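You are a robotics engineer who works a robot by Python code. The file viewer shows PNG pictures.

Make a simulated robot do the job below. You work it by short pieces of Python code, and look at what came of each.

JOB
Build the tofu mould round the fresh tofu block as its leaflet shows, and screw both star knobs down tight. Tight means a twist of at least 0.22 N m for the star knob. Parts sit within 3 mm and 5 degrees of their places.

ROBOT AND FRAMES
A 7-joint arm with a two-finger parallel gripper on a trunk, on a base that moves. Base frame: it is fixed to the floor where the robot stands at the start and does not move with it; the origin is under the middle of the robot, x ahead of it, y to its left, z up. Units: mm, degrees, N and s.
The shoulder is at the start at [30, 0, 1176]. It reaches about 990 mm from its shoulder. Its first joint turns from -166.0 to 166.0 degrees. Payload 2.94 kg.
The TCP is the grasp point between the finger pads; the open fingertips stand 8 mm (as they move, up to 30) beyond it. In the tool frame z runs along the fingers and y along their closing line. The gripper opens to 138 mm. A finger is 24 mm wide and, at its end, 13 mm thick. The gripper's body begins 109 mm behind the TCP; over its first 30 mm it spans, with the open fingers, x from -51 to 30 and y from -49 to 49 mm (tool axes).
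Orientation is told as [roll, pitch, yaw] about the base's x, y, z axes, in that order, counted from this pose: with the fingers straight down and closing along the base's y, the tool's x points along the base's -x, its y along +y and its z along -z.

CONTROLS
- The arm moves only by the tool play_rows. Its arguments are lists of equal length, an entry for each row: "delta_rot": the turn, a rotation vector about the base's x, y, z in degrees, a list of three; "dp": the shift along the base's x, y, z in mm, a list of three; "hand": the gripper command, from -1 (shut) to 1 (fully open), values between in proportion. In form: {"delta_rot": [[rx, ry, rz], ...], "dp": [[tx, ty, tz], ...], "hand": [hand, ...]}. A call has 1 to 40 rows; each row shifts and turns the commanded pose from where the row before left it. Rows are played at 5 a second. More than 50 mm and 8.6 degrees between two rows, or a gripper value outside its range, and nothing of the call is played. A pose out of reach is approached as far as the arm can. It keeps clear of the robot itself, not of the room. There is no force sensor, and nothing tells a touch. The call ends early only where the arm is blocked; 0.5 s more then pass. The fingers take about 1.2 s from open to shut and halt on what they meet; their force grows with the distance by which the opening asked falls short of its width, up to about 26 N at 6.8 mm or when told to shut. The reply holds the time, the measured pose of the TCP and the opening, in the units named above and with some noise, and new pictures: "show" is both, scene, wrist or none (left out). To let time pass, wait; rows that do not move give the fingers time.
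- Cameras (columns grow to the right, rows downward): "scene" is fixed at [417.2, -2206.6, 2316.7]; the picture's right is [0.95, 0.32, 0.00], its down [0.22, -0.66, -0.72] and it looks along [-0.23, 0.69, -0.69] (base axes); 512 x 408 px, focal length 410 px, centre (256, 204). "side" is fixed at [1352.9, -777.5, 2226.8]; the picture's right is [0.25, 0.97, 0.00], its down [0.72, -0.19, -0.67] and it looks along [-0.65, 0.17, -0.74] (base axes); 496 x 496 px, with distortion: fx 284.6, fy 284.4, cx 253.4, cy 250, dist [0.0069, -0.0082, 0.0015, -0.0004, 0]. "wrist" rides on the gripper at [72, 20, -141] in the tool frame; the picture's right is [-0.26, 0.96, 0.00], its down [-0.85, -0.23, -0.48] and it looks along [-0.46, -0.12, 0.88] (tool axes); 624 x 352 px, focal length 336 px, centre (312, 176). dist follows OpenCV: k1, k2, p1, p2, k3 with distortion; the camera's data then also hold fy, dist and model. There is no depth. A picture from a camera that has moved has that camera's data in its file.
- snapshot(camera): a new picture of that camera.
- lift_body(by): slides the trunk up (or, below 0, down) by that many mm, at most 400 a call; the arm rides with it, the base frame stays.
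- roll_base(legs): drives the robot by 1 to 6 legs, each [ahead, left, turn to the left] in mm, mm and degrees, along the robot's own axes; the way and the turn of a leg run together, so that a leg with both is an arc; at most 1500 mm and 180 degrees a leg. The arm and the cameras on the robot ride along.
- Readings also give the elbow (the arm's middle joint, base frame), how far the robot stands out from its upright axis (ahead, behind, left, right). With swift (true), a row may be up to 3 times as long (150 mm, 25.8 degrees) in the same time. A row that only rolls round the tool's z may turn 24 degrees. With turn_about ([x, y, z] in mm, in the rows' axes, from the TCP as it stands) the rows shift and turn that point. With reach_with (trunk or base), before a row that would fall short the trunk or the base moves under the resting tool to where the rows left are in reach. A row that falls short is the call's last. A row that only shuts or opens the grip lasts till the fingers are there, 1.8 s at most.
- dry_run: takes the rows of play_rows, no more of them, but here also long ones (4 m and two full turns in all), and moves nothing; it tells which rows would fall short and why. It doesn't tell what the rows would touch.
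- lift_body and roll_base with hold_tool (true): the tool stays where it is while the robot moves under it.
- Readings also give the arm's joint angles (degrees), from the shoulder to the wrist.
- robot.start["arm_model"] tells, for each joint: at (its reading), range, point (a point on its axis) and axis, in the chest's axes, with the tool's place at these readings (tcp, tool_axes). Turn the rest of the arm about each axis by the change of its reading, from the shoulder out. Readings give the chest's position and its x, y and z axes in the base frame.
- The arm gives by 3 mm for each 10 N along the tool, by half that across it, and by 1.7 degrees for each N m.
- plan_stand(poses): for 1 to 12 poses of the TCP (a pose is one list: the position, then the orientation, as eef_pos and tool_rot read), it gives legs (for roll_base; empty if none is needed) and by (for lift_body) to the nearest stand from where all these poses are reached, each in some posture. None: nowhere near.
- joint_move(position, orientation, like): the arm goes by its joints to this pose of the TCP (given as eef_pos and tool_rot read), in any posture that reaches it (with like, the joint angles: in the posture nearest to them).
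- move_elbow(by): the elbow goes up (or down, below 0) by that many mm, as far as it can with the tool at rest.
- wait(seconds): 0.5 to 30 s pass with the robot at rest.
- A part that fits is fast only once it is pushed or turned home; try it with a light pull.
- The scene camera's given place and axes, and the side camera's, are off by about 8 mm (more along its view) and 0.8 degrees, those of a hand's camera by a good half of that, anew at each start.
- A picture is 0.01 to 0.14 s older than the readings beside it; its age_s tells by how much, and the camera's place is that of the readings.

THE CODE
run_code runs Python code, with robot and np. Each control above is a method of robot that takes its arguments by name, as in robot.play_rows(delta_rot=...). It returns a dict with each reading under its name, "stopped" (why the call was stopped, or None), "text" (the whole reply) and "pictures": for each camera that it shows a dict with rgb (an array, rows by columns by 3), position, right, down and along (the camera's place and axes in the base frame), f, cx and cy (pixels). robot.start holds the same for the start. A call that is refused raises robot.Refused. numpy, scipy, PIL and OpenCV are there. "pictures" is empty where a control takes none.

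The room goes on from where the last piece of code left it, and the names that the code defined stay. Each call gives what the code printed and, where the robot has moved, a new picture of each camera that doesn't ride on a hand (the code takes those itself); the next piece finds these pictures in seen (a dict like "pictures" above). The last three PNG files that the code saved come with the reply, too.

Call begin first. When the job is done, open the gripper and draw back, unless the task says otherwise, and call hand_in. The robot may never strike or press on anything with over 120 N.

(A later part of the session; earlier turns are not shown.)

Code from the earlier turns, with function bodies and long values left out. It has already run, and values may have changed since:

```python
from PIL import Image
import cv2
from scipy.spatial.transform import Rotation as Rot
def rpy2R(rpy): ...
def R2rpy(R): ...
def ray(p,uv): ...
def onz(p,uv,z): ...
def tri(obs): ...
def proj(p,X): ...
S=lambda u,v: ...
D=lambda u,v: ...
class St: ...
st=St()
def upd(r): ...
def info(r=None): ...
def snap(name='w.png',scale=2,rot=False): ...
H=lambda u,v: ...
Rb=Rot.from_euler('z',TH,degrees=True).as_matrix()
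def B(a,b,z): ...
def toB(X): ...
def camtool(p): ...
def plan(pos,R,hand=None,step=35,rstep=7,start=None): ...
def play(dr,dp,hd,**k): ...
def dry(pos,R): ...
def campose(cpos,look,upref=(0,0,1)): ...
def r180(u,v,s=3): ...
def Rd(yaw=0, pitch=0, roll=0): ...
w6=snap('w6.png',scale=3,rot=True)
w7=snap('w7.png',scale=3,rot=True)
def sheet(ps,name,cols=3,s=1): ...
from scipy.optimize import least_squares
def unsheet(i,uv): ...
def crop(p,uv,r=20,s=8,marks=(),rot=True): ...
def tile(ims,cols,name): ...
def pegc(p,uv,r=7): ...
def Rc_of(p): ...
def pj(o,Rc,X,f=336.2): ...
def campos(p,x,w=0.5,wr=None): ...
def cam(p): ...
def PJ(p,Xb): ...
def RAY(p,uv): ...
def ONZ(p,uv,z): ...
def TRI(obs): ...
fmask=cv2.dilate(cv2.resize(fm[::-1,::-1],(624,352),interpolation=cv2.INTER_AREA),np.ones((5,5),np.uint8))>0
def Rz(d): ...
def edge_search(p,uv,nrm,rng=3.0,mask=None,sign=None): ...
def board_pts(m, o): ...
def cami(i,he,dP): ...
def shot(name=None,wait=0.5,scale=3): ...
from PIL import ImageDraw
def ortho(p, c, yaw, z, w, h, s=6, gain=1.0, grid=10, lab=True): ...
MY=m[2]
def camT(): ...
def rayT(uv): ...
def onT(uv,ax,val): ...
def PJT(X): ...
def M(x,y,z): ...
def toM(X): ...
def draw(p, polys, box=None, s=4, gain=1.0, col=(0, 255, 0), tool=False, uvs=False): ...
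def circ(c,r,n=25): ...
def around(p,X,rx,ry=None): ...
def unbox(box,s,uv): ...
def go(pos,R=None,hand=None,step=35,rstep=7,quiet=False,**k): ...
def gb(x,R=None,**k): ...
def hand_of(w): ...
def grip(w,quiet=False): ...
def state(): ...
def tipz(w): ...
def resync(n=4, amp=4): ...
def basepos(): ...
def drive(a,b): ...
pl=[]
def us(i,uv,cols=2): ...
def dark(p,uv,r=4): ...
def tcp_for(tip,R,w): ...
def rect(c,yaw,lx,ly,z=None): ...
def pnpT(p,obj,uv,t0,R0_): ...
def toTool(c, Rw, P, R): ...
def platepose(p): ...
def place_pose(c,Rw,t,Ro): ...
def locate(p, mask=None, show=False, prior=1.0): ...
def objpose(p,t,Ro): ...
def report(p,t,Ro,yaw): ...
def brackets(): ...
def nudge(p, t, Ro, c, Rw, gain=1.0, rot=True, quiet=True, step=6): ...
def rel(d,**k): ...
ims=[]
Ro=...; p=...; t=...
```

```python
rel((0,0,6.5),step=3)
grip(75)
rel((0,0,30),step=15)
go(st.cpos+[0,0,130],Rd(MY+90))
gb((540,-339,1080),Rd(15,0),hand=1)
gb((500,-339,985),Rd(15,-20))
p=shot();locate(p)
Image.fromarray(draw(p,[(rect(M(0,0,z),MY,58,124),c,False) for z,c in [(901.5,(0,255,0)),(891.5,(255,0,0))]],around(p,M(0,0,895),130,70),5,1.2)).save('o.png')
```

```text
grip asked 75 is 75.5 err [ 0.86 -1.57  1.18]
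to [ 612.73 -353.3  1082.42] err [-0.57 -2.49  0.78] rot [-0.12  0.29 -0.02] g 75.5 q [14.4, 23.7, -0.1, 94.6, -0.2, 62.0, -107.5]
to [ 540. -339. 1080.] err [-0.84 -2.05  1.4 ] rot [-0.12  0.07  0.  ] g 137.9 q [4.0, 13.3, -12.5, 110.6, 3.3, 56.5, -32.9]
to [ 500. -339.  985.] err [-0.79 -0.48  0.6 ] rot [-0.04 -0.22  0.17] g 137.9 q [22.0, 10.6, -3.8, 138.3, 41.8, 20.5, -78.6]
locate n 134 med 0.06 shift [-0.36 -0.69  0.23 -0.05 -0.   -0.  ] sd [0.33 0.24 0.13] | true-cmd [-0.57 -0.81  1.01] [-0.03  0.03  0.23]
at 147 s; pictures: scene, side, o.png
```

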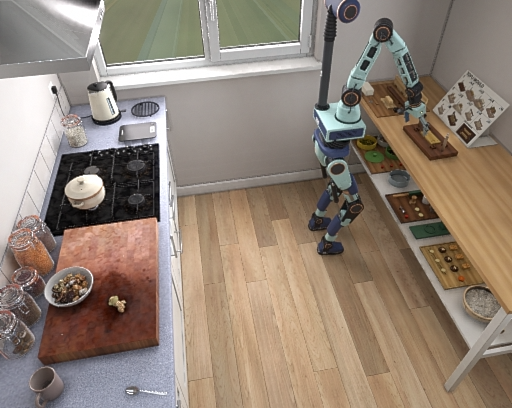

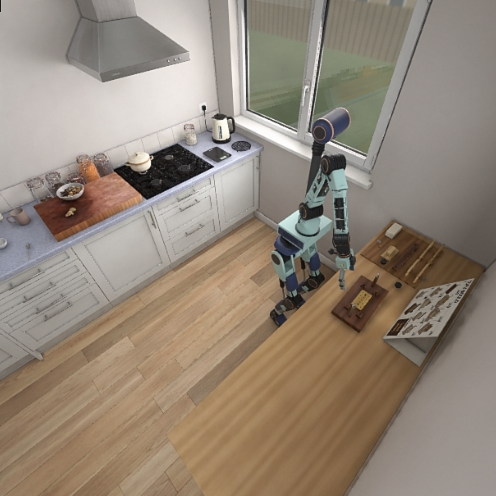

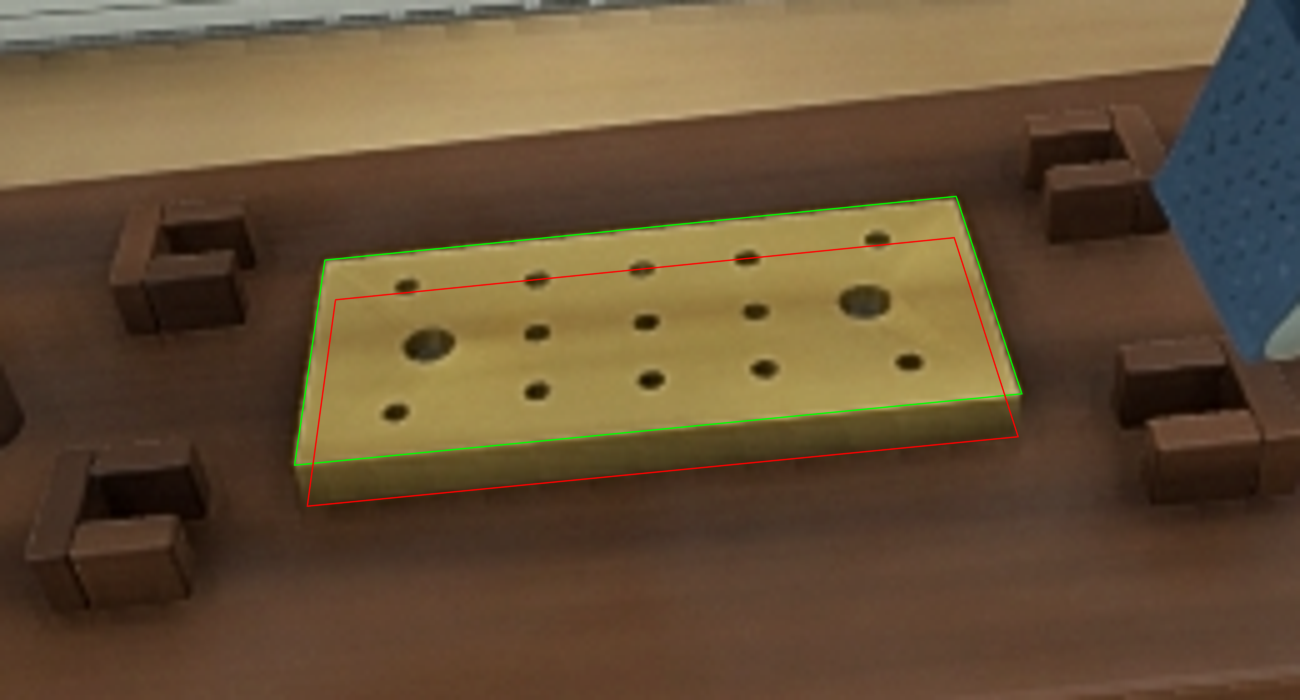

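```python
gb((520,-300,1100),Rd(15,0))
drive(100,30)
tv=[]
for x,R in [((420,290,1030),Rd(15,10)),((450,230,1010),Rd(90,0)),((455,280,980),Rd(90,0)),((520,250,1020),Rd(140,0)),((620,250,1030),Rd(15,0)),((720,200,1030),Rd(90,0))]:
    t=dry(B(*x),R)
    if 'every' not in t: print(x,t);continue
    gb(x,R);tv.append(shot())
sheet(tv,'g.png',3,1)
```

```text
to [ 520. -300. 1100.] err [ 0.71 -1.1   1.2 ] rot [-0.12  0.07 -0.1 ] g 137.9 q [1.6, 7.6, -9.4, 114.1, 1.3, 58.5, -26.3]
chest B [  97.9    26.45 1175.4 ] heading 29.194838244434443 trunk [-396.0, 58.0]
to [ 420.  290. 1030.] err [-0.47 -0.95  0.4 ] rot [ 0.22 -0.05 -0.23] g 137.9 q [-29.5, 19.1, 11.0, 112.7, 1.0, 57.3, 25.0]
to [ 450.  230. 1010.] err [0.2  1.34 0.1 ] rot [0.  0.2 0. ] g 137.9 q [-13.0, 14.6, 21.1, 123.6, -7.4, 43.1, -51.0]
to [455. 280. 980.] err [1.39 1.08 1.1 ] rot [-0.2  0.2 -0.1] g 137.9 q [-19.9, 22.6, 20.5, 118.3, -11.8, 41.3, -41.8]
to [ 520.  250. 1020.] err [0.93 2.51 2.2 ] rot [-0.1   0.35 -0.1 ] g 137.9 q [-3.9, 24.8, 31.5, 109.0, -16.2, 51.0, -96.3]
to [ 620.  250. 1030.] err [1.89 0.85 3.  ] rot [ 0.05  0.22 -0.2 ] g 137.9 q [-22.1, 33.2, 2.9, 88.3, -1.6, 58.7, 10.8]
to [ 720.  200. 1030.] err [1.67 0.46 3.5 ] rot [-0.1  0.2 -0. ] g 137.9 q [-6.3, 46.8, 18.0, 66.1, -14.0, 69.4, -66.0]
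at 169 s; pictures: scene, side, g.png
```

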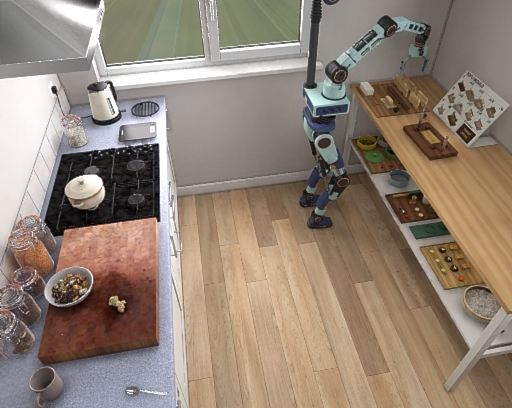

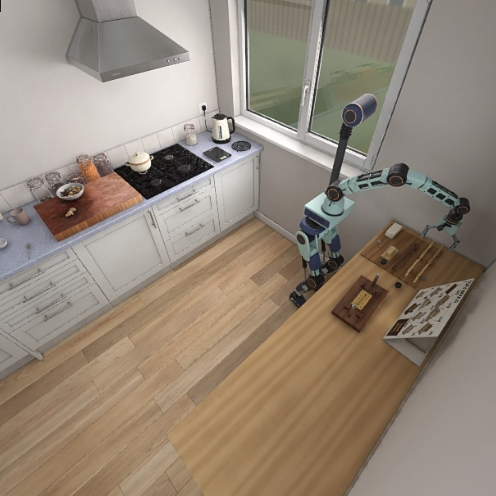

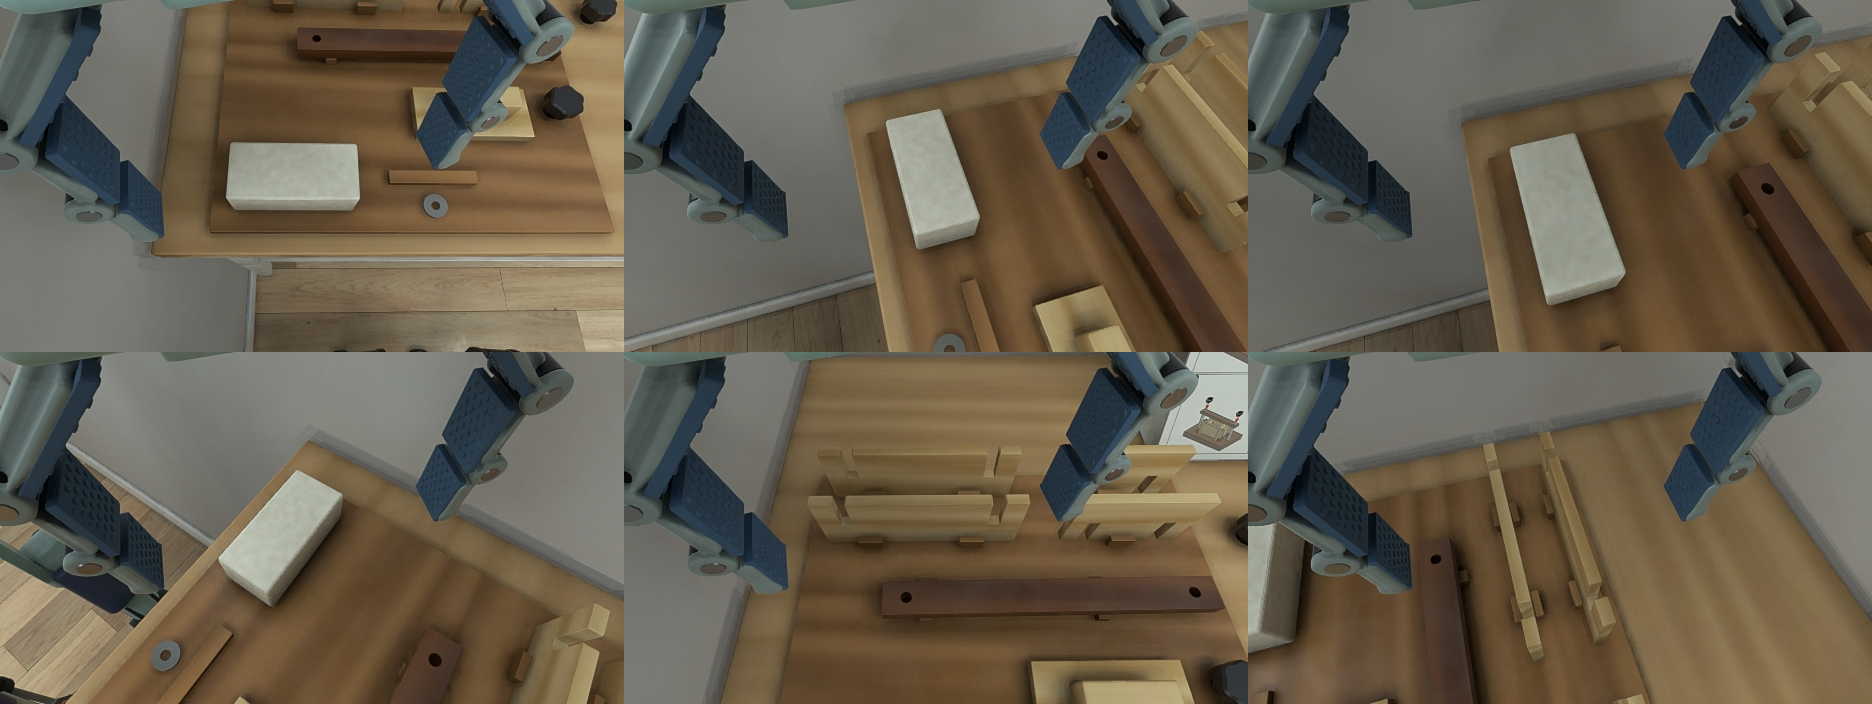

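```python
def box_edges(h,ol,which='sil',dens=4):
    # h half sizes, ol camera in box frame. returns unit-coordinates points, directions (axis index)
    P=[];A=[]
    for ax in range(3):
        a1,a2=[i for i in range(3) if i!=ax]
        for s1 in (1,-1):
            for s2 in (1,-1):
                v1=ol[a1]*s1>h[a1];v2=ol[a2]*s2>h[a2]
                if (v1!=v2) or (which=='all' and v1 and v2):
                    n=max(2,int(2*h[ax]/dens));lim=max(.3,1-3/h[ax])
                    q=np.zeros((n,3));q[:,ax]=np.linspace(-lim,lim,n);q[:,a1]=s1;q[:,a2]=s2
                    P.append(q);A.append(np.tile(np.eye(3)[ax],(n,1)))
    return np.concatenate(P),np.concatenate(A)
def chan(p,w):
    q={'sm':np.repeat((cv2.GaussianBlur(p['rgb'].astype(np.float32),(0,0),0.6)@np.array(w,np.float32))[...,None],3,2)};return q
def camB(p):
    o,Rc=cam(p);return toB(o),Rb.T@Rc
def fitbox(ps,x0,model,sig,w=(0,0,1),sign=-1,r=1.0,masks=None,camf=camB,free=.5,rngs=(6,3,2),keep=None,show=None):
    # model(x)->(centre,R,dims); per-view shifts are free with sd 'free'
    x=np.array(x0,float);nx=len(x);dv=np.zeros((len(ps),3));sig=np.array(sig,float)
    Q=[chan(p,w) for p in ps];cams=[camf(p) for p in ps]
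    for rng in rngs:
        obs=[];c,R,d=model(x);h=np.array(d)/2-r
        for i,p in enumerate(ps):
            o,Rc=cams[i];o=o+dv[i];U,A=box_edges(h,(o-c)@R);P=(U*h)@R.T+c
            uv=pj(o,Rc,P);t=pj(o,Rc,P+A@R.T)-uv;t/=np.linalg.norm(t,axis=1)[:,None];n=np.stack([-t[:,1],t[:,0]],1)
            n*=np.sign(((uv-pj(o,Rc,c))*n).sum(1))[:,None];k=r*336.2/((P-o)@Rc[:,2])
            e,ok,g=edge_search(Q[i],uv+n*k[:,None],n,rng,masks[i] if masks is not None else None,sign)
            if keep is not None: ok&=keep(U,A,i)
            obs.append((U[ok],e[ok],n[ok],k[ok]))
        def f(y):
            c,R,d=model(y[:nx]);h=np.array(d)/2-r;out=[];dd=y[nx:].reshape(-1,3)
            for i,(U,e,n,k) in enumerate(obs):
                o,Rc=cams[i];out.append((((pj(o+dd[i],Rc,(U*h)@R.T+c)-e)*n).sum(1)+k)/.5)
            rr=np.concatenate(out);rr=np.sign(rr)*np.sqrt(np.log1p(rr*rr))
            return np.r_[rr,(y[:nx]-x0)/sig,y[nx:]/free]
        s=least_squares(f,np.r_[x,dv.ravel()]);x=s.x[:nx];dv=s.x[nx:].reshape(-1,3)
    sd=np.sqrt(np.diag(np.linalg.inv(s.jac.T@s.jac)))[:nx]
    print('fit',x,'sd',sd,'n',[len(o[0]) for o in obs],'med px',round(float(np.median(np.abs(s.fun[:-len(s.x)])))*.5,2))
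    return x
def boxlines(c,R,d):
    h=np.array(d)/2;T=np.array([[1,1,1],[1,-1,1],[-1,-1,1],[-1,1,1],[1,1,1.]]);Bo=T*[1,1,-1]
    return [(q*h)@R.T+c for q in [T,Bo]+[np.array([T[i],Bo[i]]) for i in range(4)]]
u3=lambda i,uv:us(i,uv,3)
for n,l in {'FL':[(230,142),(941,109),(1577,133),(342,493)],'NL':[(227,199),(886,120),(1510,147),(299,470)],'NR':[(360,199),(918,241),(1547,299),(219,560)],'FR':[(357,144),(980,218),(1626,273),(267,596)]}.items():
    print(n,*TRI([(tv[i],u3(i,uv)) for i,uv in enumerate(l)]))
print('tray',*TRI([(tv[0],u3(0,(210,232))),(tv[1],u3(1,(867,132))),(tv[2],u3(2,(1488,158)))]))
tofum=lambda x:(np.array([x[0],x[1],(x[5]+x[6])/2]),Rz(x[2]),(x[3],x[4],x[5]-x[6]))
xt=fitbox(tv[:4],[458,315,0,54,120,912,869],tofum,[10,10,3,5,5,6,2],r=2,masks=[fmask]*4,rngs=(9,5,3,2))
tile([draw(p,boxlines(*tofum(xt)),around(p,tofum(xt)[0],90),3) for p in tv[:3]],3,'o.png')
```

```text
FL [493.52 350.72 910.86] [0.93 0.46 1.74 1.22]
NL [441.53 352.32 908.39] [1.79 0.84 0.4  1.29]
NR [441.32 236.11 905.5 ] [0.55 2.25 0.75 1.99]
FR [493.69 236.9  907.99] [0.81 1.06 0.9  1.35]
tray [419.87 372.19 871.61] [1.06 0.77 0.65]
fit [461.87 309.14  -0.2   44.2  120.18 930.9  871.45] sd [0.28 0.46 0.07 0.44 0.68 0.91 0.98] n [57, 45, 32, 49] med px 0.09
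at 169 s; pictures: o.png
```

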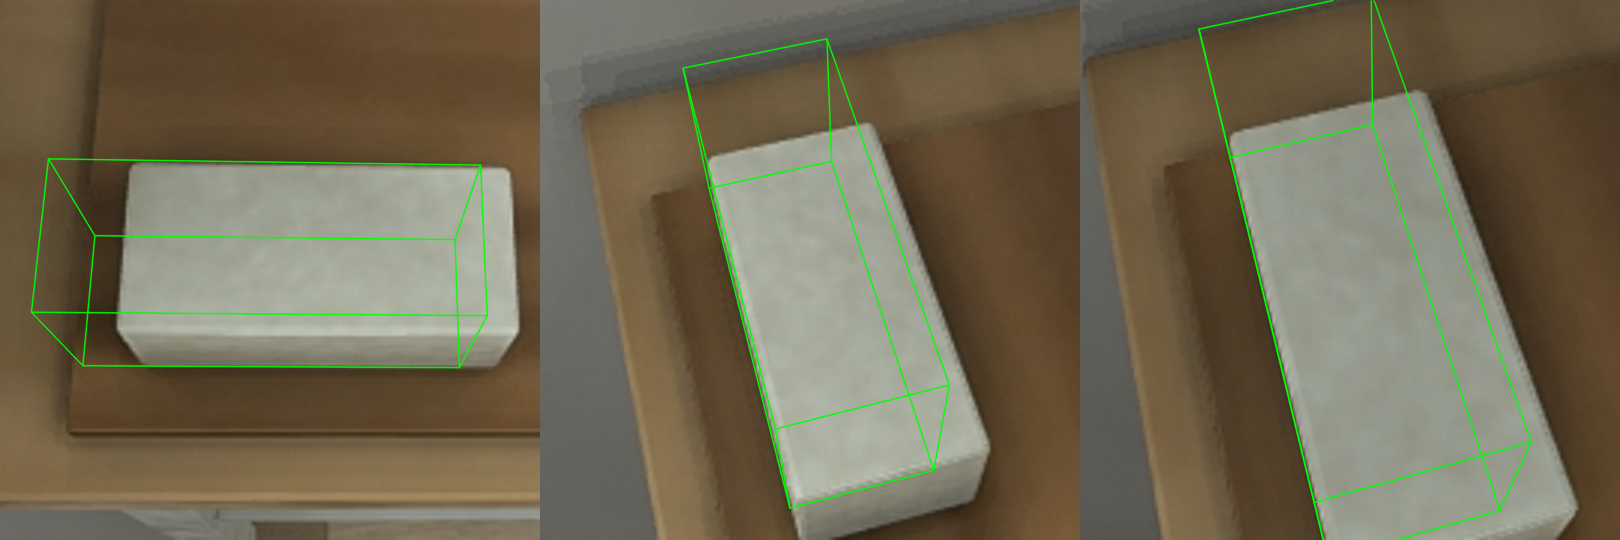

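```python
xt=fitbox(tv[:4],[467.5,294,0,54,118,909,869],tofum,[10,10,3,5,5,6,2],r=2,masks=[fmask]*4,rngs=(6,4,3,2))
tile([draw(p,boxlines(*tofum(xt)),around(p,tofum(xt)[0],90),2) for p in tv[:4]],4,'o.png')
```

```text
fit [467.15 294.44  -0.18  53.59 115.39 910.08 868.63] sd [0.26 0.34 0.05 0.15 0.3  0.68 0.79] n [96, 96, 96, 96] med px 0.06
at 169 s; pictures: o.png
```

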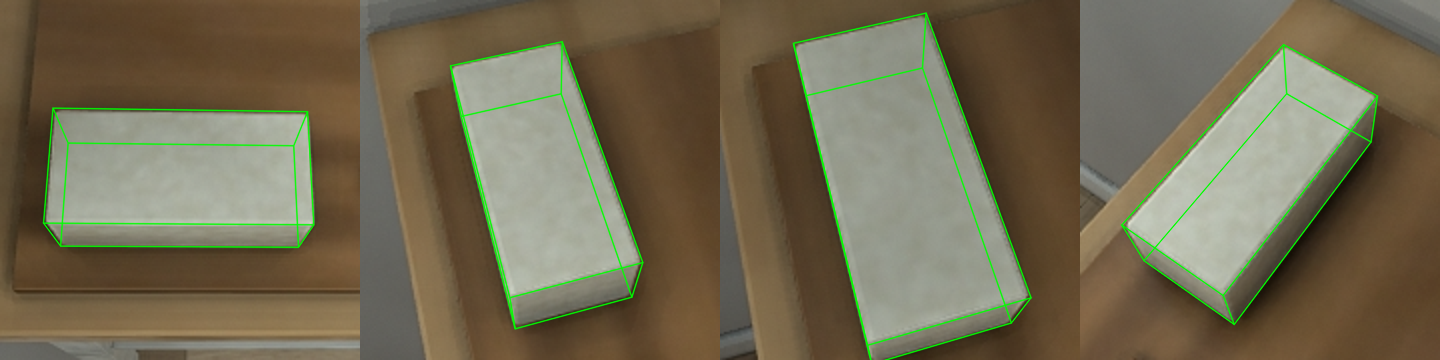

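```python
Rt_=Rd(90-0.2)
gb((467.2,294.4,1030),Rt_,hand=hand_of(76))
gb((467.2,294.4,960),Rt_);resync()
gb((467.2,294.4,915),Rt_,step=12)
p=shot()
camTf=lambda p:camT()
def tofuT(x): return np.array(x[:3]),Rot.from_rotvec(x[3:6],degrees=True).as_matrix(),(115.6,53.7,41.6)
def gmask(w,pad=2):
    # fingers in the picture, from a rough box model
    mk=np.zeros((352,624),np.uint8);z=tipz(w)
    for s in (1,-1):
        for (y0,y1,z0,z1,xw) in [(0,14,z-36,z,12.5),(0,24,z-50,z-30,15),(0,30,z-80,z-45,16),(4,30,-100,z-70,14)]:
            X=np.array([[a,s*(w/2+b),c] for a in (-xw,xw) for b in (y0,y1) for c in (z0,z1)])
            cv2.fillConvexPoly(mk,cv2.convexHull(np.round(PJT(X)).astype(np.int32)),255)
    return cv2.dilate(mk,np.ones((2*pad+1,2*pad+1),np.uint8))>0
x=fitbox([p],[0,0,915-889.3,0,0,0],tofuT,[3,3,1,.3,.3,2],r=2,masks=[gmask(76)],camf=camTf,free=.01)
a=draw(p,boxlines(*tofuT(x)),(130,0,500,352),2,tool=True);Image.fromarray(a).save('o.png')
```

```text
to [ 467.2  294.4 1030. ] err [-0.53  2.13  0.7 ] rot [-0.  -0.1  0.1] g 76.0 q [-18.0, 19.6, 23.8, 112.5, -10.2, 49.9, -42.5]
to [467.2 294.4 960. ] err [-1.3   0.73  3.1 ] rot [-0.1  0.3  0.1] g 76.0 q [-20.3, 27.3, 21.3, 115.3, -14.6, 40.3, -39.0]
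resync [0.13 1.4  2.42] [0.03 0.37 0.05] sd [0.99 1.   0.47]
to [467.2 294.4 915. ] err [-1.03 -1.25 -0.6 ] rot [-0.  -0.1 -0.1] g 76.1 q [-22.7, 32.6, 18.4, 116.7, -18.3, 33.4, -35.9]
fit [-0.49  0.15 26.02  0.16  0.07 -0.03] sd [0.07 0.06 0.14 0.2  0.18 0.06] n [96] med px 0.1
at 176 s; pictures: scene, side, o.png
```

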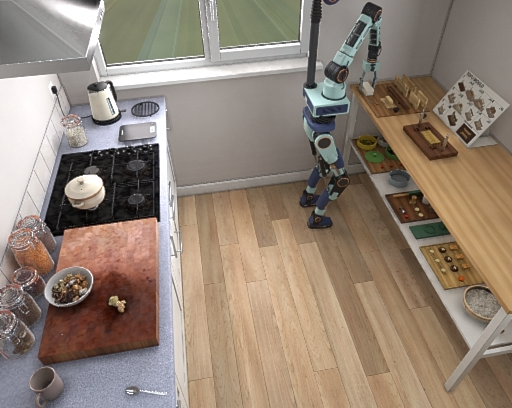

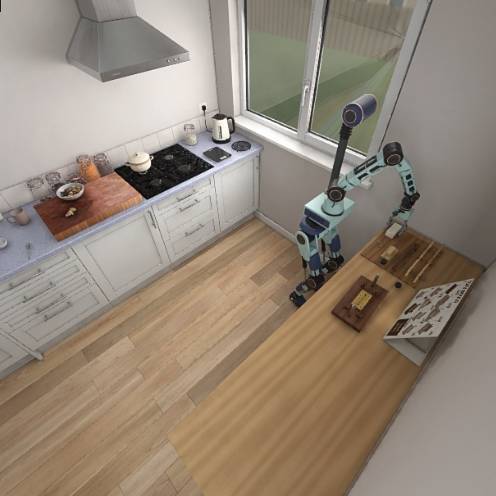

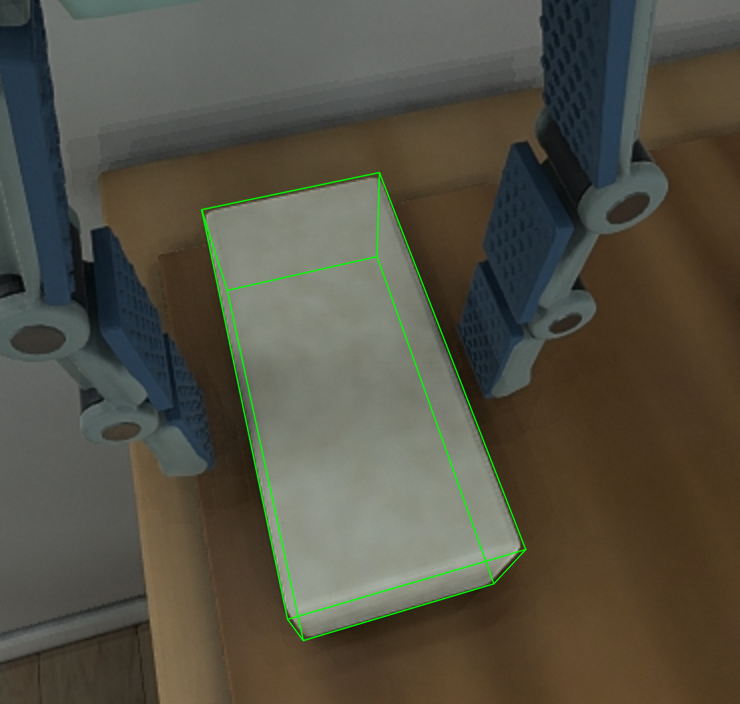

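```python
gb((467.2,294.6,902.5),Rt_,step=6)
grip(62);grip(56.5);grip(52.3)
upd(robot.wait(seconds=1));print(st.last['grip_width'])
p0=shot()
x0=fitbox([p0],[0,0,13.5,0,0,0],tofuT,[3,3,2,1,1,2],r=2,masks=[gmask(54)],camf=camTf,free=.01)
rel((0,0,6),step=2)
p=shot(wait=1)
x=fitbox([p],x0,tofuT,[3,3,4,2,2,2],r=2,masks=[gmask(54)],camf=camTf,free=.01);print(st.last['grip_width'],state())
tile([draw(q,boxlines(*tofuT(x0)),(130,0,500,352),2,tool=True) for q in (p0,p)],2,'o.png')
```

```text
to [467.2 294.6 902.5] err [-0.08 -1.18 -0.4 ] rot [-0.1 -0.1  0.1] g 75.5 q [-23.3, 34.3, 17.6, 116.6, -19.1, 31.8, -35.3]
grip asked 62 is 61.6 err [-0.16 -1.13 -0.3 ]
grip asked 56.5 is 56.6 err [-0.16 -1.13 -0.3 ]
grip asked 52.3 is 53.8 err [-0.3  -1.17 -0.3 ]
53.8
fit [-0.43  0.61 13.25  0.32  0.08  0.03] sd [0.06 0.07 0.15 0.24 0.21 0.07] n [71] med px 0.13
fit [-0.43  0.6  13.24  0.32  0.1   0.03] sd [0.06 0.07 0.15 0.24 0.21 0.07] n [71] med px 0.13
53.8 (array([ 0.23, -0.2 , -0.5 ]), array([ 1.24,  1.06, -1.27]))
at 182 s; pictures: scene, side, o.png
```

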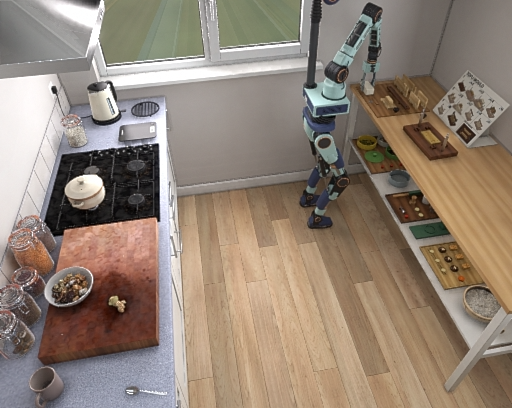

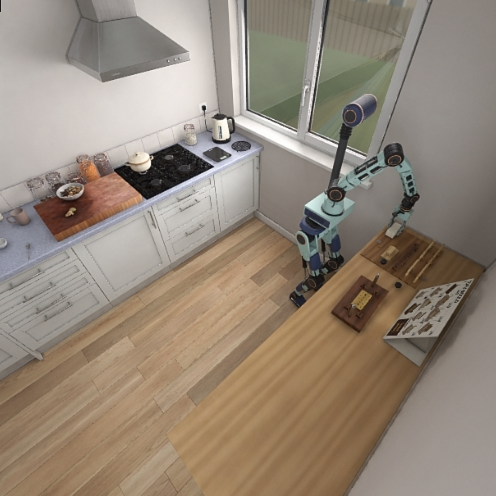

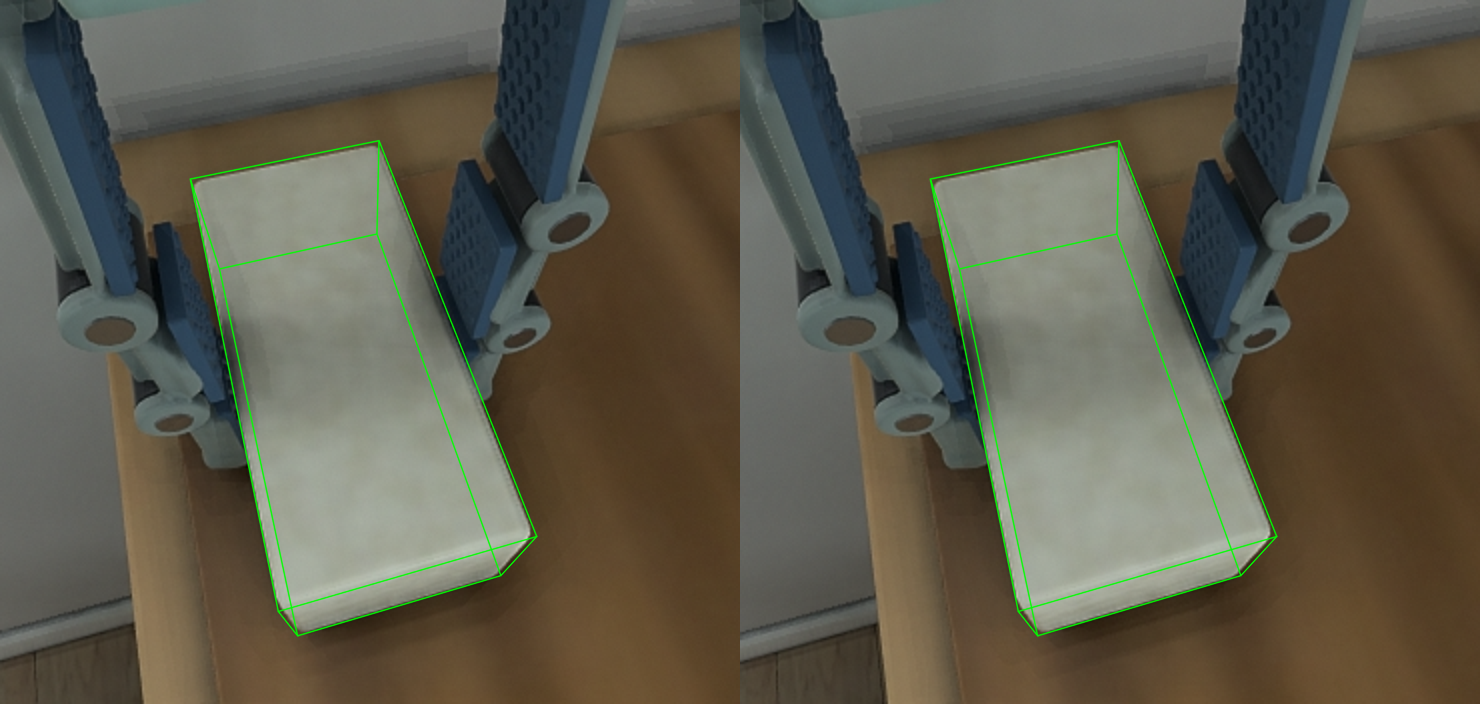

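```python
def smooth(x,R=None,step=22,rstep=6,quiet=False):
    pos=B(*x);R=st.cR if R is None else R
    d=pos-st.cpos;rv=Rot.from_matrix(R@st.cR.T).as_rotvec(degrees=True)
    n=int(max(3,np.ceil(np.linalg.norm(d)/step*1.3),np.ceil(np.linalg.norm(rv)/rstep*1.3)))
    w=np.minimum(np.minimum(np.arange(1,n+1),np.arange(n,0,-1)),max(1,min(4,n//4+1))).astype(float);w/=w.sum()
    r=play([list(map(float,rv*k)) for k in w],[list(map(float,d*k)) for k in w],[float(st.hand)]*n)
    e=st.pos-pos
    if r['stopped']: st.cpos=st.pos.copy();st.cR=st.R.copy()
    else: st.cpos=pos.copy();st.cR=R.copy()
    if not quiet: print('to',toB(pos),'err',toB(e),'g',r['grip_width'],'q',r['joint angles'])
    return r
def tofupose(p,x0):
    x=fitbox([p],x0,tofuT,[3,3,3,2,2,2],r=2,masks=[gmask(54)],camf=camTf,free=.01);return x
smooth((467.2,280,970),step=12)
x=tofupose(shot(),x)
tT,RT_=tofuT(x)[:2]
Rw=Rz(MY+90)@np.diag([-1.,1,-1])
Pm,Rm_=place_pose(M(0,0,901.5+20.8),Rw,np.array([x[0],x[1],x[2]]),np.eye(3));print(Pm,R2rpy(Rm_))
smooth((490,100,1000),step=22)
smooth((520,-100,1075),step=22)
smooth((Pm[0],Pm[1],1075),Rm_,step=22)
x=tofupose(shot(),x)
smooth((Pm[0],Pm[1],Pm[2]+20),Rm_,step=15)
p=shot();x=tofupose(p,x);locate(p)
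def rep2(p,c,Ro,Rw):
    co,R=objpose(p,c,Ro);e=toM(co);er=Rot.from_matrix(R@Rw.T).as_rotvec(degrees=True)@Rz(MY);print('object in mould frame',e,'turn',er);return e,er
rep2(p,*tofuT(x)[:2],Rw)
Image.fromarray(draw(p,brackets()+[rect(M(0,0,890),MY,169.2,319.2),rect(M(0,0,901.3),MY,58,124)],(130,0,500,352),2,1.)).save('o.png')
```

```text
to [467.2 280.  970. ] err [ 1.02 -1.93 -1.6 ] g 53.8 q [-18.0, 25.1, 21.7, 117.4, -14.3, 40.0, -40.7]
fit [-0.44  0.6  13.25  0.29  0.09  0.04] sd [0.06 0.07 0.15 0.24 0.21 0.07] n [71] med px 0.12
[ 612.59 -339.29  935.55] [  0.     0.   122.32]
to [ 490.  100. 1000.] err [-0.06 -0.56  0.3 ] g 53.8 q [7.0, 14.3, 19.9, 126.5, -7.5, 40.2, -71.6]
to [ 520. -100. 1075.] err [ 1.51 -1.23 -0.6 ] g 53.8 q [28.0, 12.0, 10.9, 113.7, -2.8, 54.6, -105.4]
to [ 612.59 -339.29 1075.  ] err [ 0.95  0.01 -0.7 ] g 53.8 q [40.9, 41.6, 6.5, 66.8, -4.5, 71.6, -127.6]
fit [-0.46  0.56 13.14  0.24  0.25  0.13] sd [0.06 0.07 0.15 0.24 0.21 0.07] n [71] med px 0.13
to [ 612.59 -339.29  955.55] err [ 0.56 -0.69 -0.75] g 53.8 q [40.1, 48.8, 4.6, 73.8, -4.2, 57.2, -127.7]
fit [-0.41  0.56 13.07  0.33  0.22  0.09] sd [0.06 0.07 0.15 0.24 0.21 0.07] n [71] med px 0.1
locate n 118 med 0.06 shift [ 0.63 -0.62  0.74 -0.01 -0.   -0.07] sd [0.12 0.29 0.1 ] | true-cmd [ 1.28 -0.6  -0.01] [-0.19 -0.33 -0.24]
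object in mould frame [  1.36  -0.74 942.47] turn [-0.43 -0.64 -0.33]
at 197 s; pictures: scene, side, o.png
```

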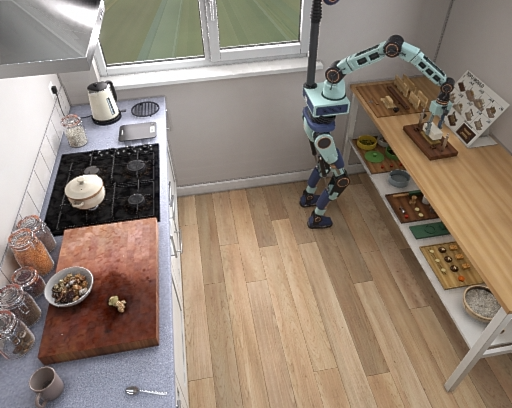

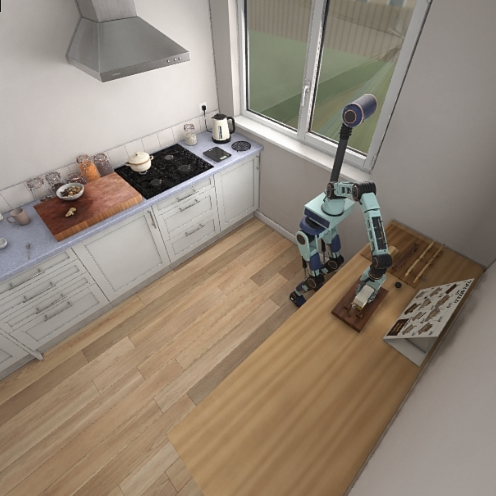

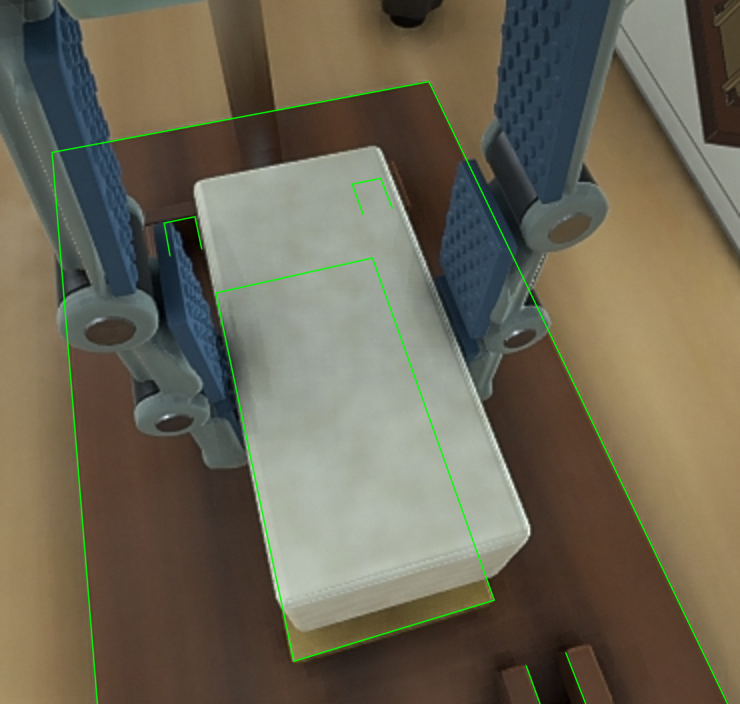

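```python
tT=np.array([-0.43,0.58,13.2]);I3=np.eye(3)
for z in (928,925,923.5):
    nudge(p,tT,I3,M(0,0,z),Rw,step=4)
    p=shot();locate(p);e,er=rep2(p,tT,I3,Rw)
for i in range(3):
    z0=e[2];rel((0,0,-0.9));p=shot();locate(p);e,er=rep2(p,tT,I3,Rw)
    if z0-e[2]<0.45: break
x=tofupose(p,x)
```

```text
locate n 124 med 0.04 shift [ 0.92  0.15  0.2   0.04 -0.01 -0.03] sd [0.1  0.28 0.08] | true-cmd [ 1.3   0.08 -0.8 ] [-0.02 -0.32 -0.1 ]
object in mould frame [  0.06   0.71 927.22] turn [0.16 0.   0.14]
locate n 124 med 0.04 shift [ 1.13 -0.18 -0.26  0.01 -0.01 -0.01] sd [0.1  0.28 0.08] | true-cmd [ 1.23 -0.27 -0.67] [ 0.13 -0.31  0.03]
object in mould frame [ -0.09  -0.31 925.12] turn [ 0.15 -0.01  0.14]
locate n 123 med 0.03 shift [ 0.01 -0.18  0.66  0.02  0.01 -0.02] sd [0.1  0.28 0.08] | true-cmd [ 1.07  0.58 -0.98] [-0.18 -0.29  0.12]
object in mould frame [ -0.11   0.78 923.19] turn [-0.31  0.04  0.09]
locate n 127 med 0.04 shift [ 0.   -0.21  0.66  0.02  0.01 -0.02] sd [0.1  0.27 0.08] | true-cmd [ 1.08  0.6  -0.08] [-0.18 -0.29  0.13]
object in mould frame [ -0.11   0.8  923.19] turn [-0.31  0.04  0.09]
fit [-0.38  0.7  13.2   0.28 -0.09  0.11] sd [0.06 0.07 0.15 0.24 0.21 0.07] n [71] med px 0.08
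at 203 s; pictures: scene, side
```

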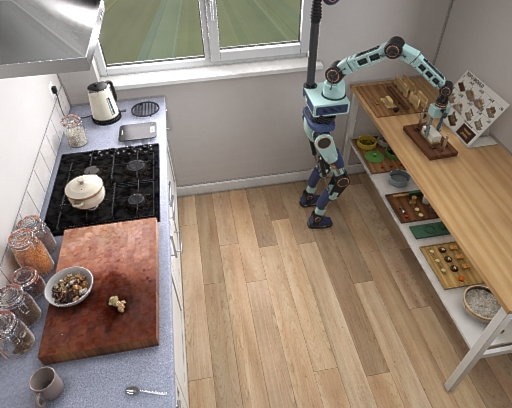

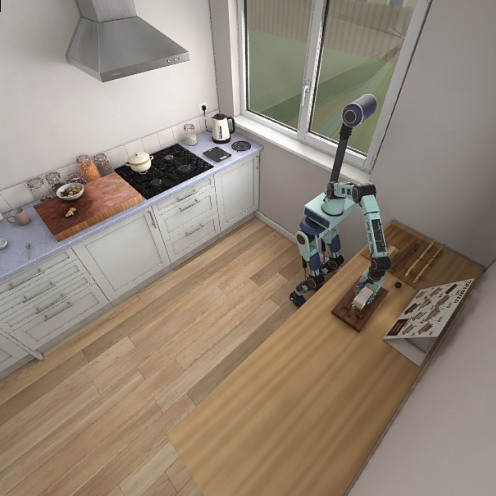

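```python
rel((0,0,-0.8));p=shot();locate(p);e,er=rep2(p,tT,I3,Rw)
x=tofupose(p,x)
grip(60);grip(76)
p=shot();locate(p);x=fitbox([p],x,tofuT,[3,3,3,2,2,2],r=2,masks=[gmask(76)],camf=camTf,free=.01);rep2(p,*tofuT(x)[:2],Rw)
rel((0,0,60),step=15)
p=shot();locate(p)
tofuM=lambda x:(M(x[0],x[1],(x[5]+x[6])/2),Rz(MY+x[2]),(x[3],x[4],x[5]-x[6]))
gb((612,-339,1080))
gb((530,-339,1080),Rd(15,0),hand=1)
gb((520,-339,1010),Rd(15,-5))
p2=shot();locate(p2)
xt=fitbox([p,p2],[0,0,0,53.7,115.6,943.3,901.5],tofuM,[3,3,2,.3,.3,1,1],r=2,masks=[gmask(76),fmask],free=.1)
tile([draw(q,[rect(M(0,0,901.3),MY,58,124)],around(q,M(0,0,915),130,120),3) for q in (p,p2)],2,'o.png')
```

```text
locate n 126 med 0.04 shift [ 0.   -0.19  0.65  0.02  0.   -0.02] sd [0.1  0.27 0.08] | true-cmd [1.08 0.6  0.7 ] [-0.19 -0.29  0.13]
object in mould frame [ -0.11   0.8  923.17] turn [-0.32  0.04  0.1 ]
fit [-0.38  0.7  13.2   0.28 -0.11  0.12] sd [0.06 0.07 0.15 0.24 0.21 0.07] n [71] med px 0.09
grip asked 60 is 59.8 err [ 0.04 -0.44 -2.67]
grip asked 76 is 75.6 err [ 0.13 -0.49 -2.67]
locate n 122 med 0.03 shift [ 0.7  -0.58  0.9  -0.02 -0.02  0.  ] sd [0.09 0.28 0.08] | true-cmd [ 0.86  0.62 -1.59] [-0.15 -0.28  0.12]
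fit [-0.25  0.52 10.92  0.27 -0.07  0.1 ] sd [0.06 0.07 0.14 0.23 0.2  0.06] n [91] med px 0.08
object in mould frame [ -0.27   0.67 923.16] turn [-0.2  -0.22 -0.02]
locate n 125 med 0.03 shift [ 0.09  0.1   0.27  0.02 -0.01  0.02] sd [0.16 0.31 0.13] | true-cmd [ 1.78  0.91 -1.  ] [-0.13 -0.27  0.14]
to [ 612. -339. 1080.] err [ 0.9   0.63 -1.3 ] rot [-0.17 -0.33  0.12] g 75.6 q [40.3, 41.1, 5.8, 66.6, -4.2, 72.4, -127.9]
to [ 530. -339. 1080.] err [ 0.72  0.68 -2.4 ] rot [-0.17 -0.15 -0.4 ] g 138.2 q [35.0, 30.7, -10.6, 84.9, 5.9, 64.8, -61.1]
to [ 520. -339. 1010.] err [ 0.15  0.37 -2.1 ] rot [-0.37  0.21 -0.13] g 138.2 q [38.1, 32.7, -9.7, 94.5, 12.0, 51.2, -68.3]
locate n 92 med 0.06 shift [-0.24  0.48  0.1   0.05 -0.01  0.  ] sd [0.3  0.24 0.14] | true-cmd [-0.27  0.81 -1.64] [-0.32  0.09 -0.07]
fit [ -0.17   1.07   0.06  53.93 115.9  943.49 902.62] sd [0.11 0.09 0.06 0.1  0.12 0.2  0.25] n [96, 96] med px 0.07
at 212 s; pictures: scene, side, o.png
```

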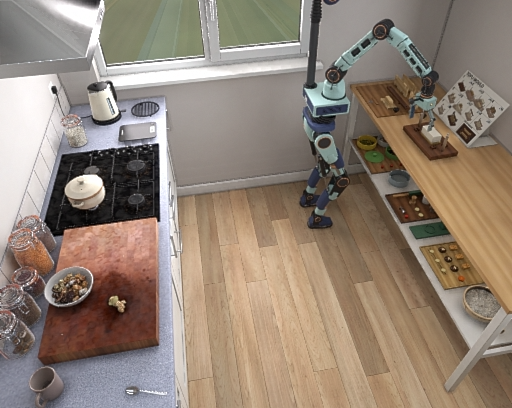

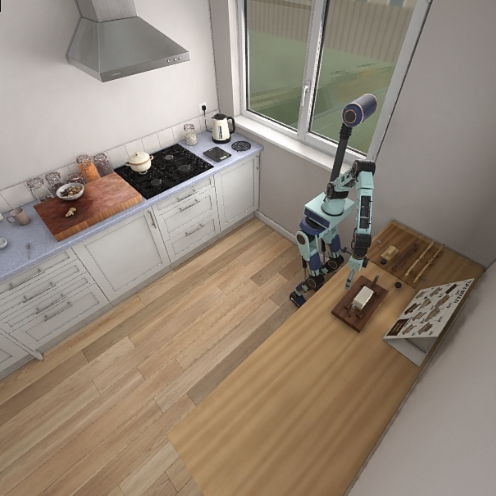

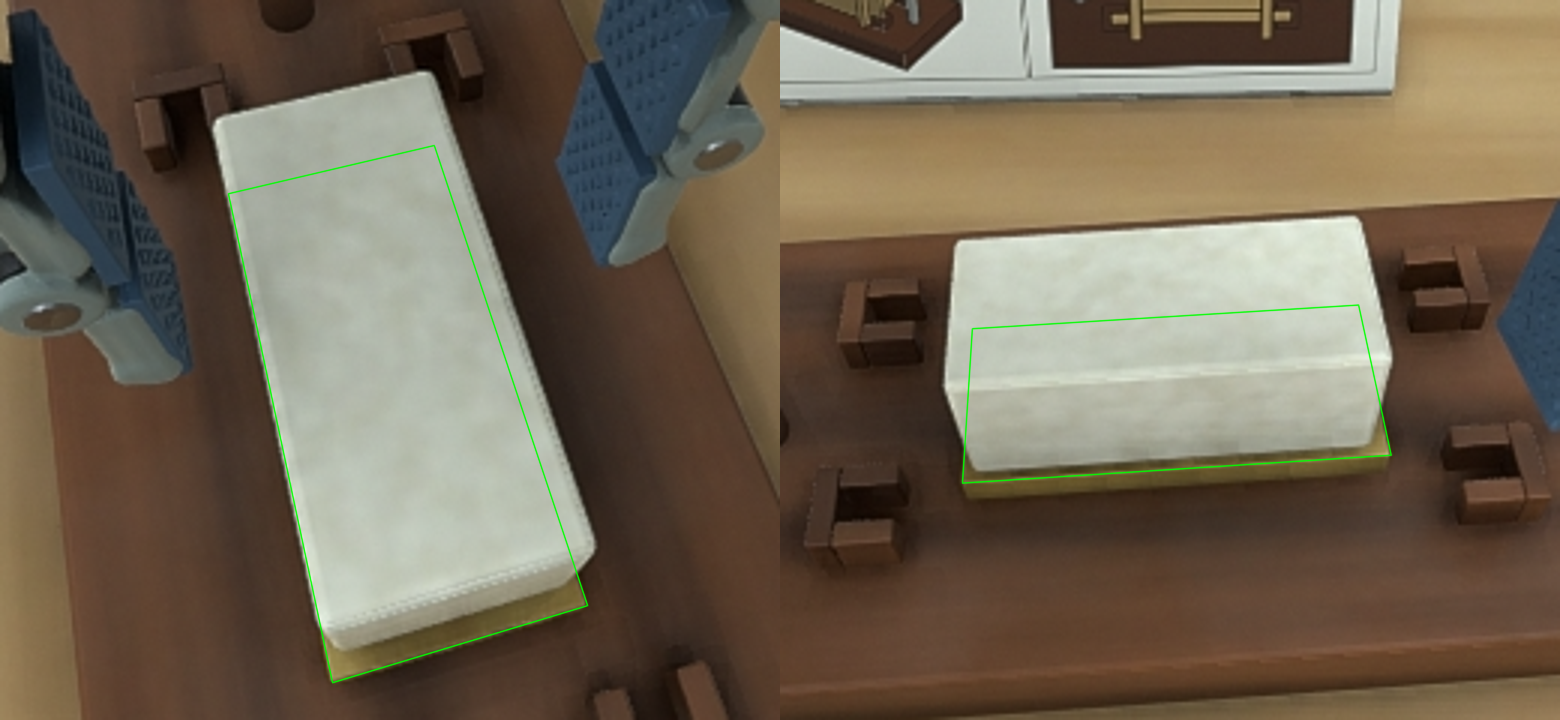

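```python
gb((520,-300,1080),Rd(15,0))
gb((560,60,1050),Rd(15,-15));resync()
wv=[]
for x,R in [((600,60,985),Rd(15,-20)),((600,258,985),Rd(15,-20)),((700,258,1020),Rd(15,10)),((725,230,1000),Rd(90,0)),((725,60,1000),Rd(90,0))]:
    t=dry(B(*x),R)
    if 'every' not in t: print(x,t);continue
    gb(x,R);wv.append(shot())
def planeview(p,o,ux,uy,w,h,s=5,gain=1.3,grid=10):
    # picture right = ux, up = uy
    yy,xx=np.mgrid[0:int(h*s),0:int(w*s)]
    X=np.array(o,float)+((xx+.5)/s-w/2)[...,None]*np.array(ux,float)+(h/2-(yy+.5)/s)[...,None]*np.array(uy,float)
    uv=PJ(p,X).astype(np.float32)-.5
    a=np.clip(cv2.remap(p['rgb'],uv[...,0],uv[...,1],cv2.INTER_CUBIC)*gain,0,255).astype(np.uint8)
    im=Image.fromarray(a);d=ImageDraw.Draw(im)
    gx=np.arange(-(w//2//grid)*grid,w/2,grid);gy=np.arange(-(h//2//grid)*grid,h/2,grid)
    for x in gx:
        d.text(((w/2+x)*s-8,2),'%g'%x,fill=(255,255,0))
        for y in gy: u,v=(w/2+x)*s,(h/2-y)*s;d.ellipse([u-1,v-1,u+1,v+1],fill=(0,0,255))
    for y in gy: d.text((2,(h/2-y)*s-5),'%g'%y,fill=(255,255,0))
    return np.array(im)
tile([planeview(wv[1],(693,258,904),(0,-1,0),(0,0,1),210,90,6),planeview(wv[0],(693,59,904),(0,-1,0),(0,0,1),210,90,6)],1,'o.png')
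tile([planeview(q,(725,258,938),(0,-1,0),(1,0,0),210,84,6) for q in (wv[2],wv[3])],1,'o2.png')
```

```text
to [ 520. -300. 1080.] err [ 0.81  1.14 -2.1 ] rot [-0.48 -0.13 -0.2 ] g 138.2 q [30.8, 25.6, -11.9, 93.2, 5.6, 61.3, -58.8]
to [ 560.   60. 1050.] err [ 0.32  1.8  -0.5 ] rot [-0.28 -0.07 -0.08] g 138.2 q [0.0, 8.3, 2.7, 124.9, 4.5, 32.1, -15.7]
resync [ 0.6   1.29 -0.56] [-0.28 -0.08  0.02] sd [0.55 0.44 0.7 ]
to [600.  60. 985.] err [-0.81 -0.88 -0.4 ] rot [0.17 0.46 0.1 ] g 138.2 q [4.2, 19.4, 5.7, 125.0, 10.4, 16.9, -23.4]
to [600. 258. 985.] err [ 1.47 -0.06  0.  ] rot [-0.05  0.19 -0.  ] g 138.2 q [-36.8, 25.6, -10.2, 114.8, -0.5, 20.6, 14.0]
to [ 700.  258. 1020.] err [ 0.09 -0.76 -0.5 ] rot [-0.1  -0.03  0.02] g 138.2 q [-23.2, 56.0, -4.5, 49.7, 4.7, 84.4, 4.6]
to [ 725.  230. 1000.] err [ 0.43  0.96 -0.2 ] rot [-0.1  0.3 -0. ] g 138.2 q [-13.4, 50.5, 10.1, 63.4, -8.5, 67.1, -66.7]
to [ 725.   60. 1000.] err [1.25 0.83 1.5 ] rot [ 0.   0.2 -0.1] g 138.2 q [2.0, 44.4, 8.4, 74.7, -6.7, 61.6, -82.5]
at 230 s; pictures: scene, side, o.png, o2.png
```

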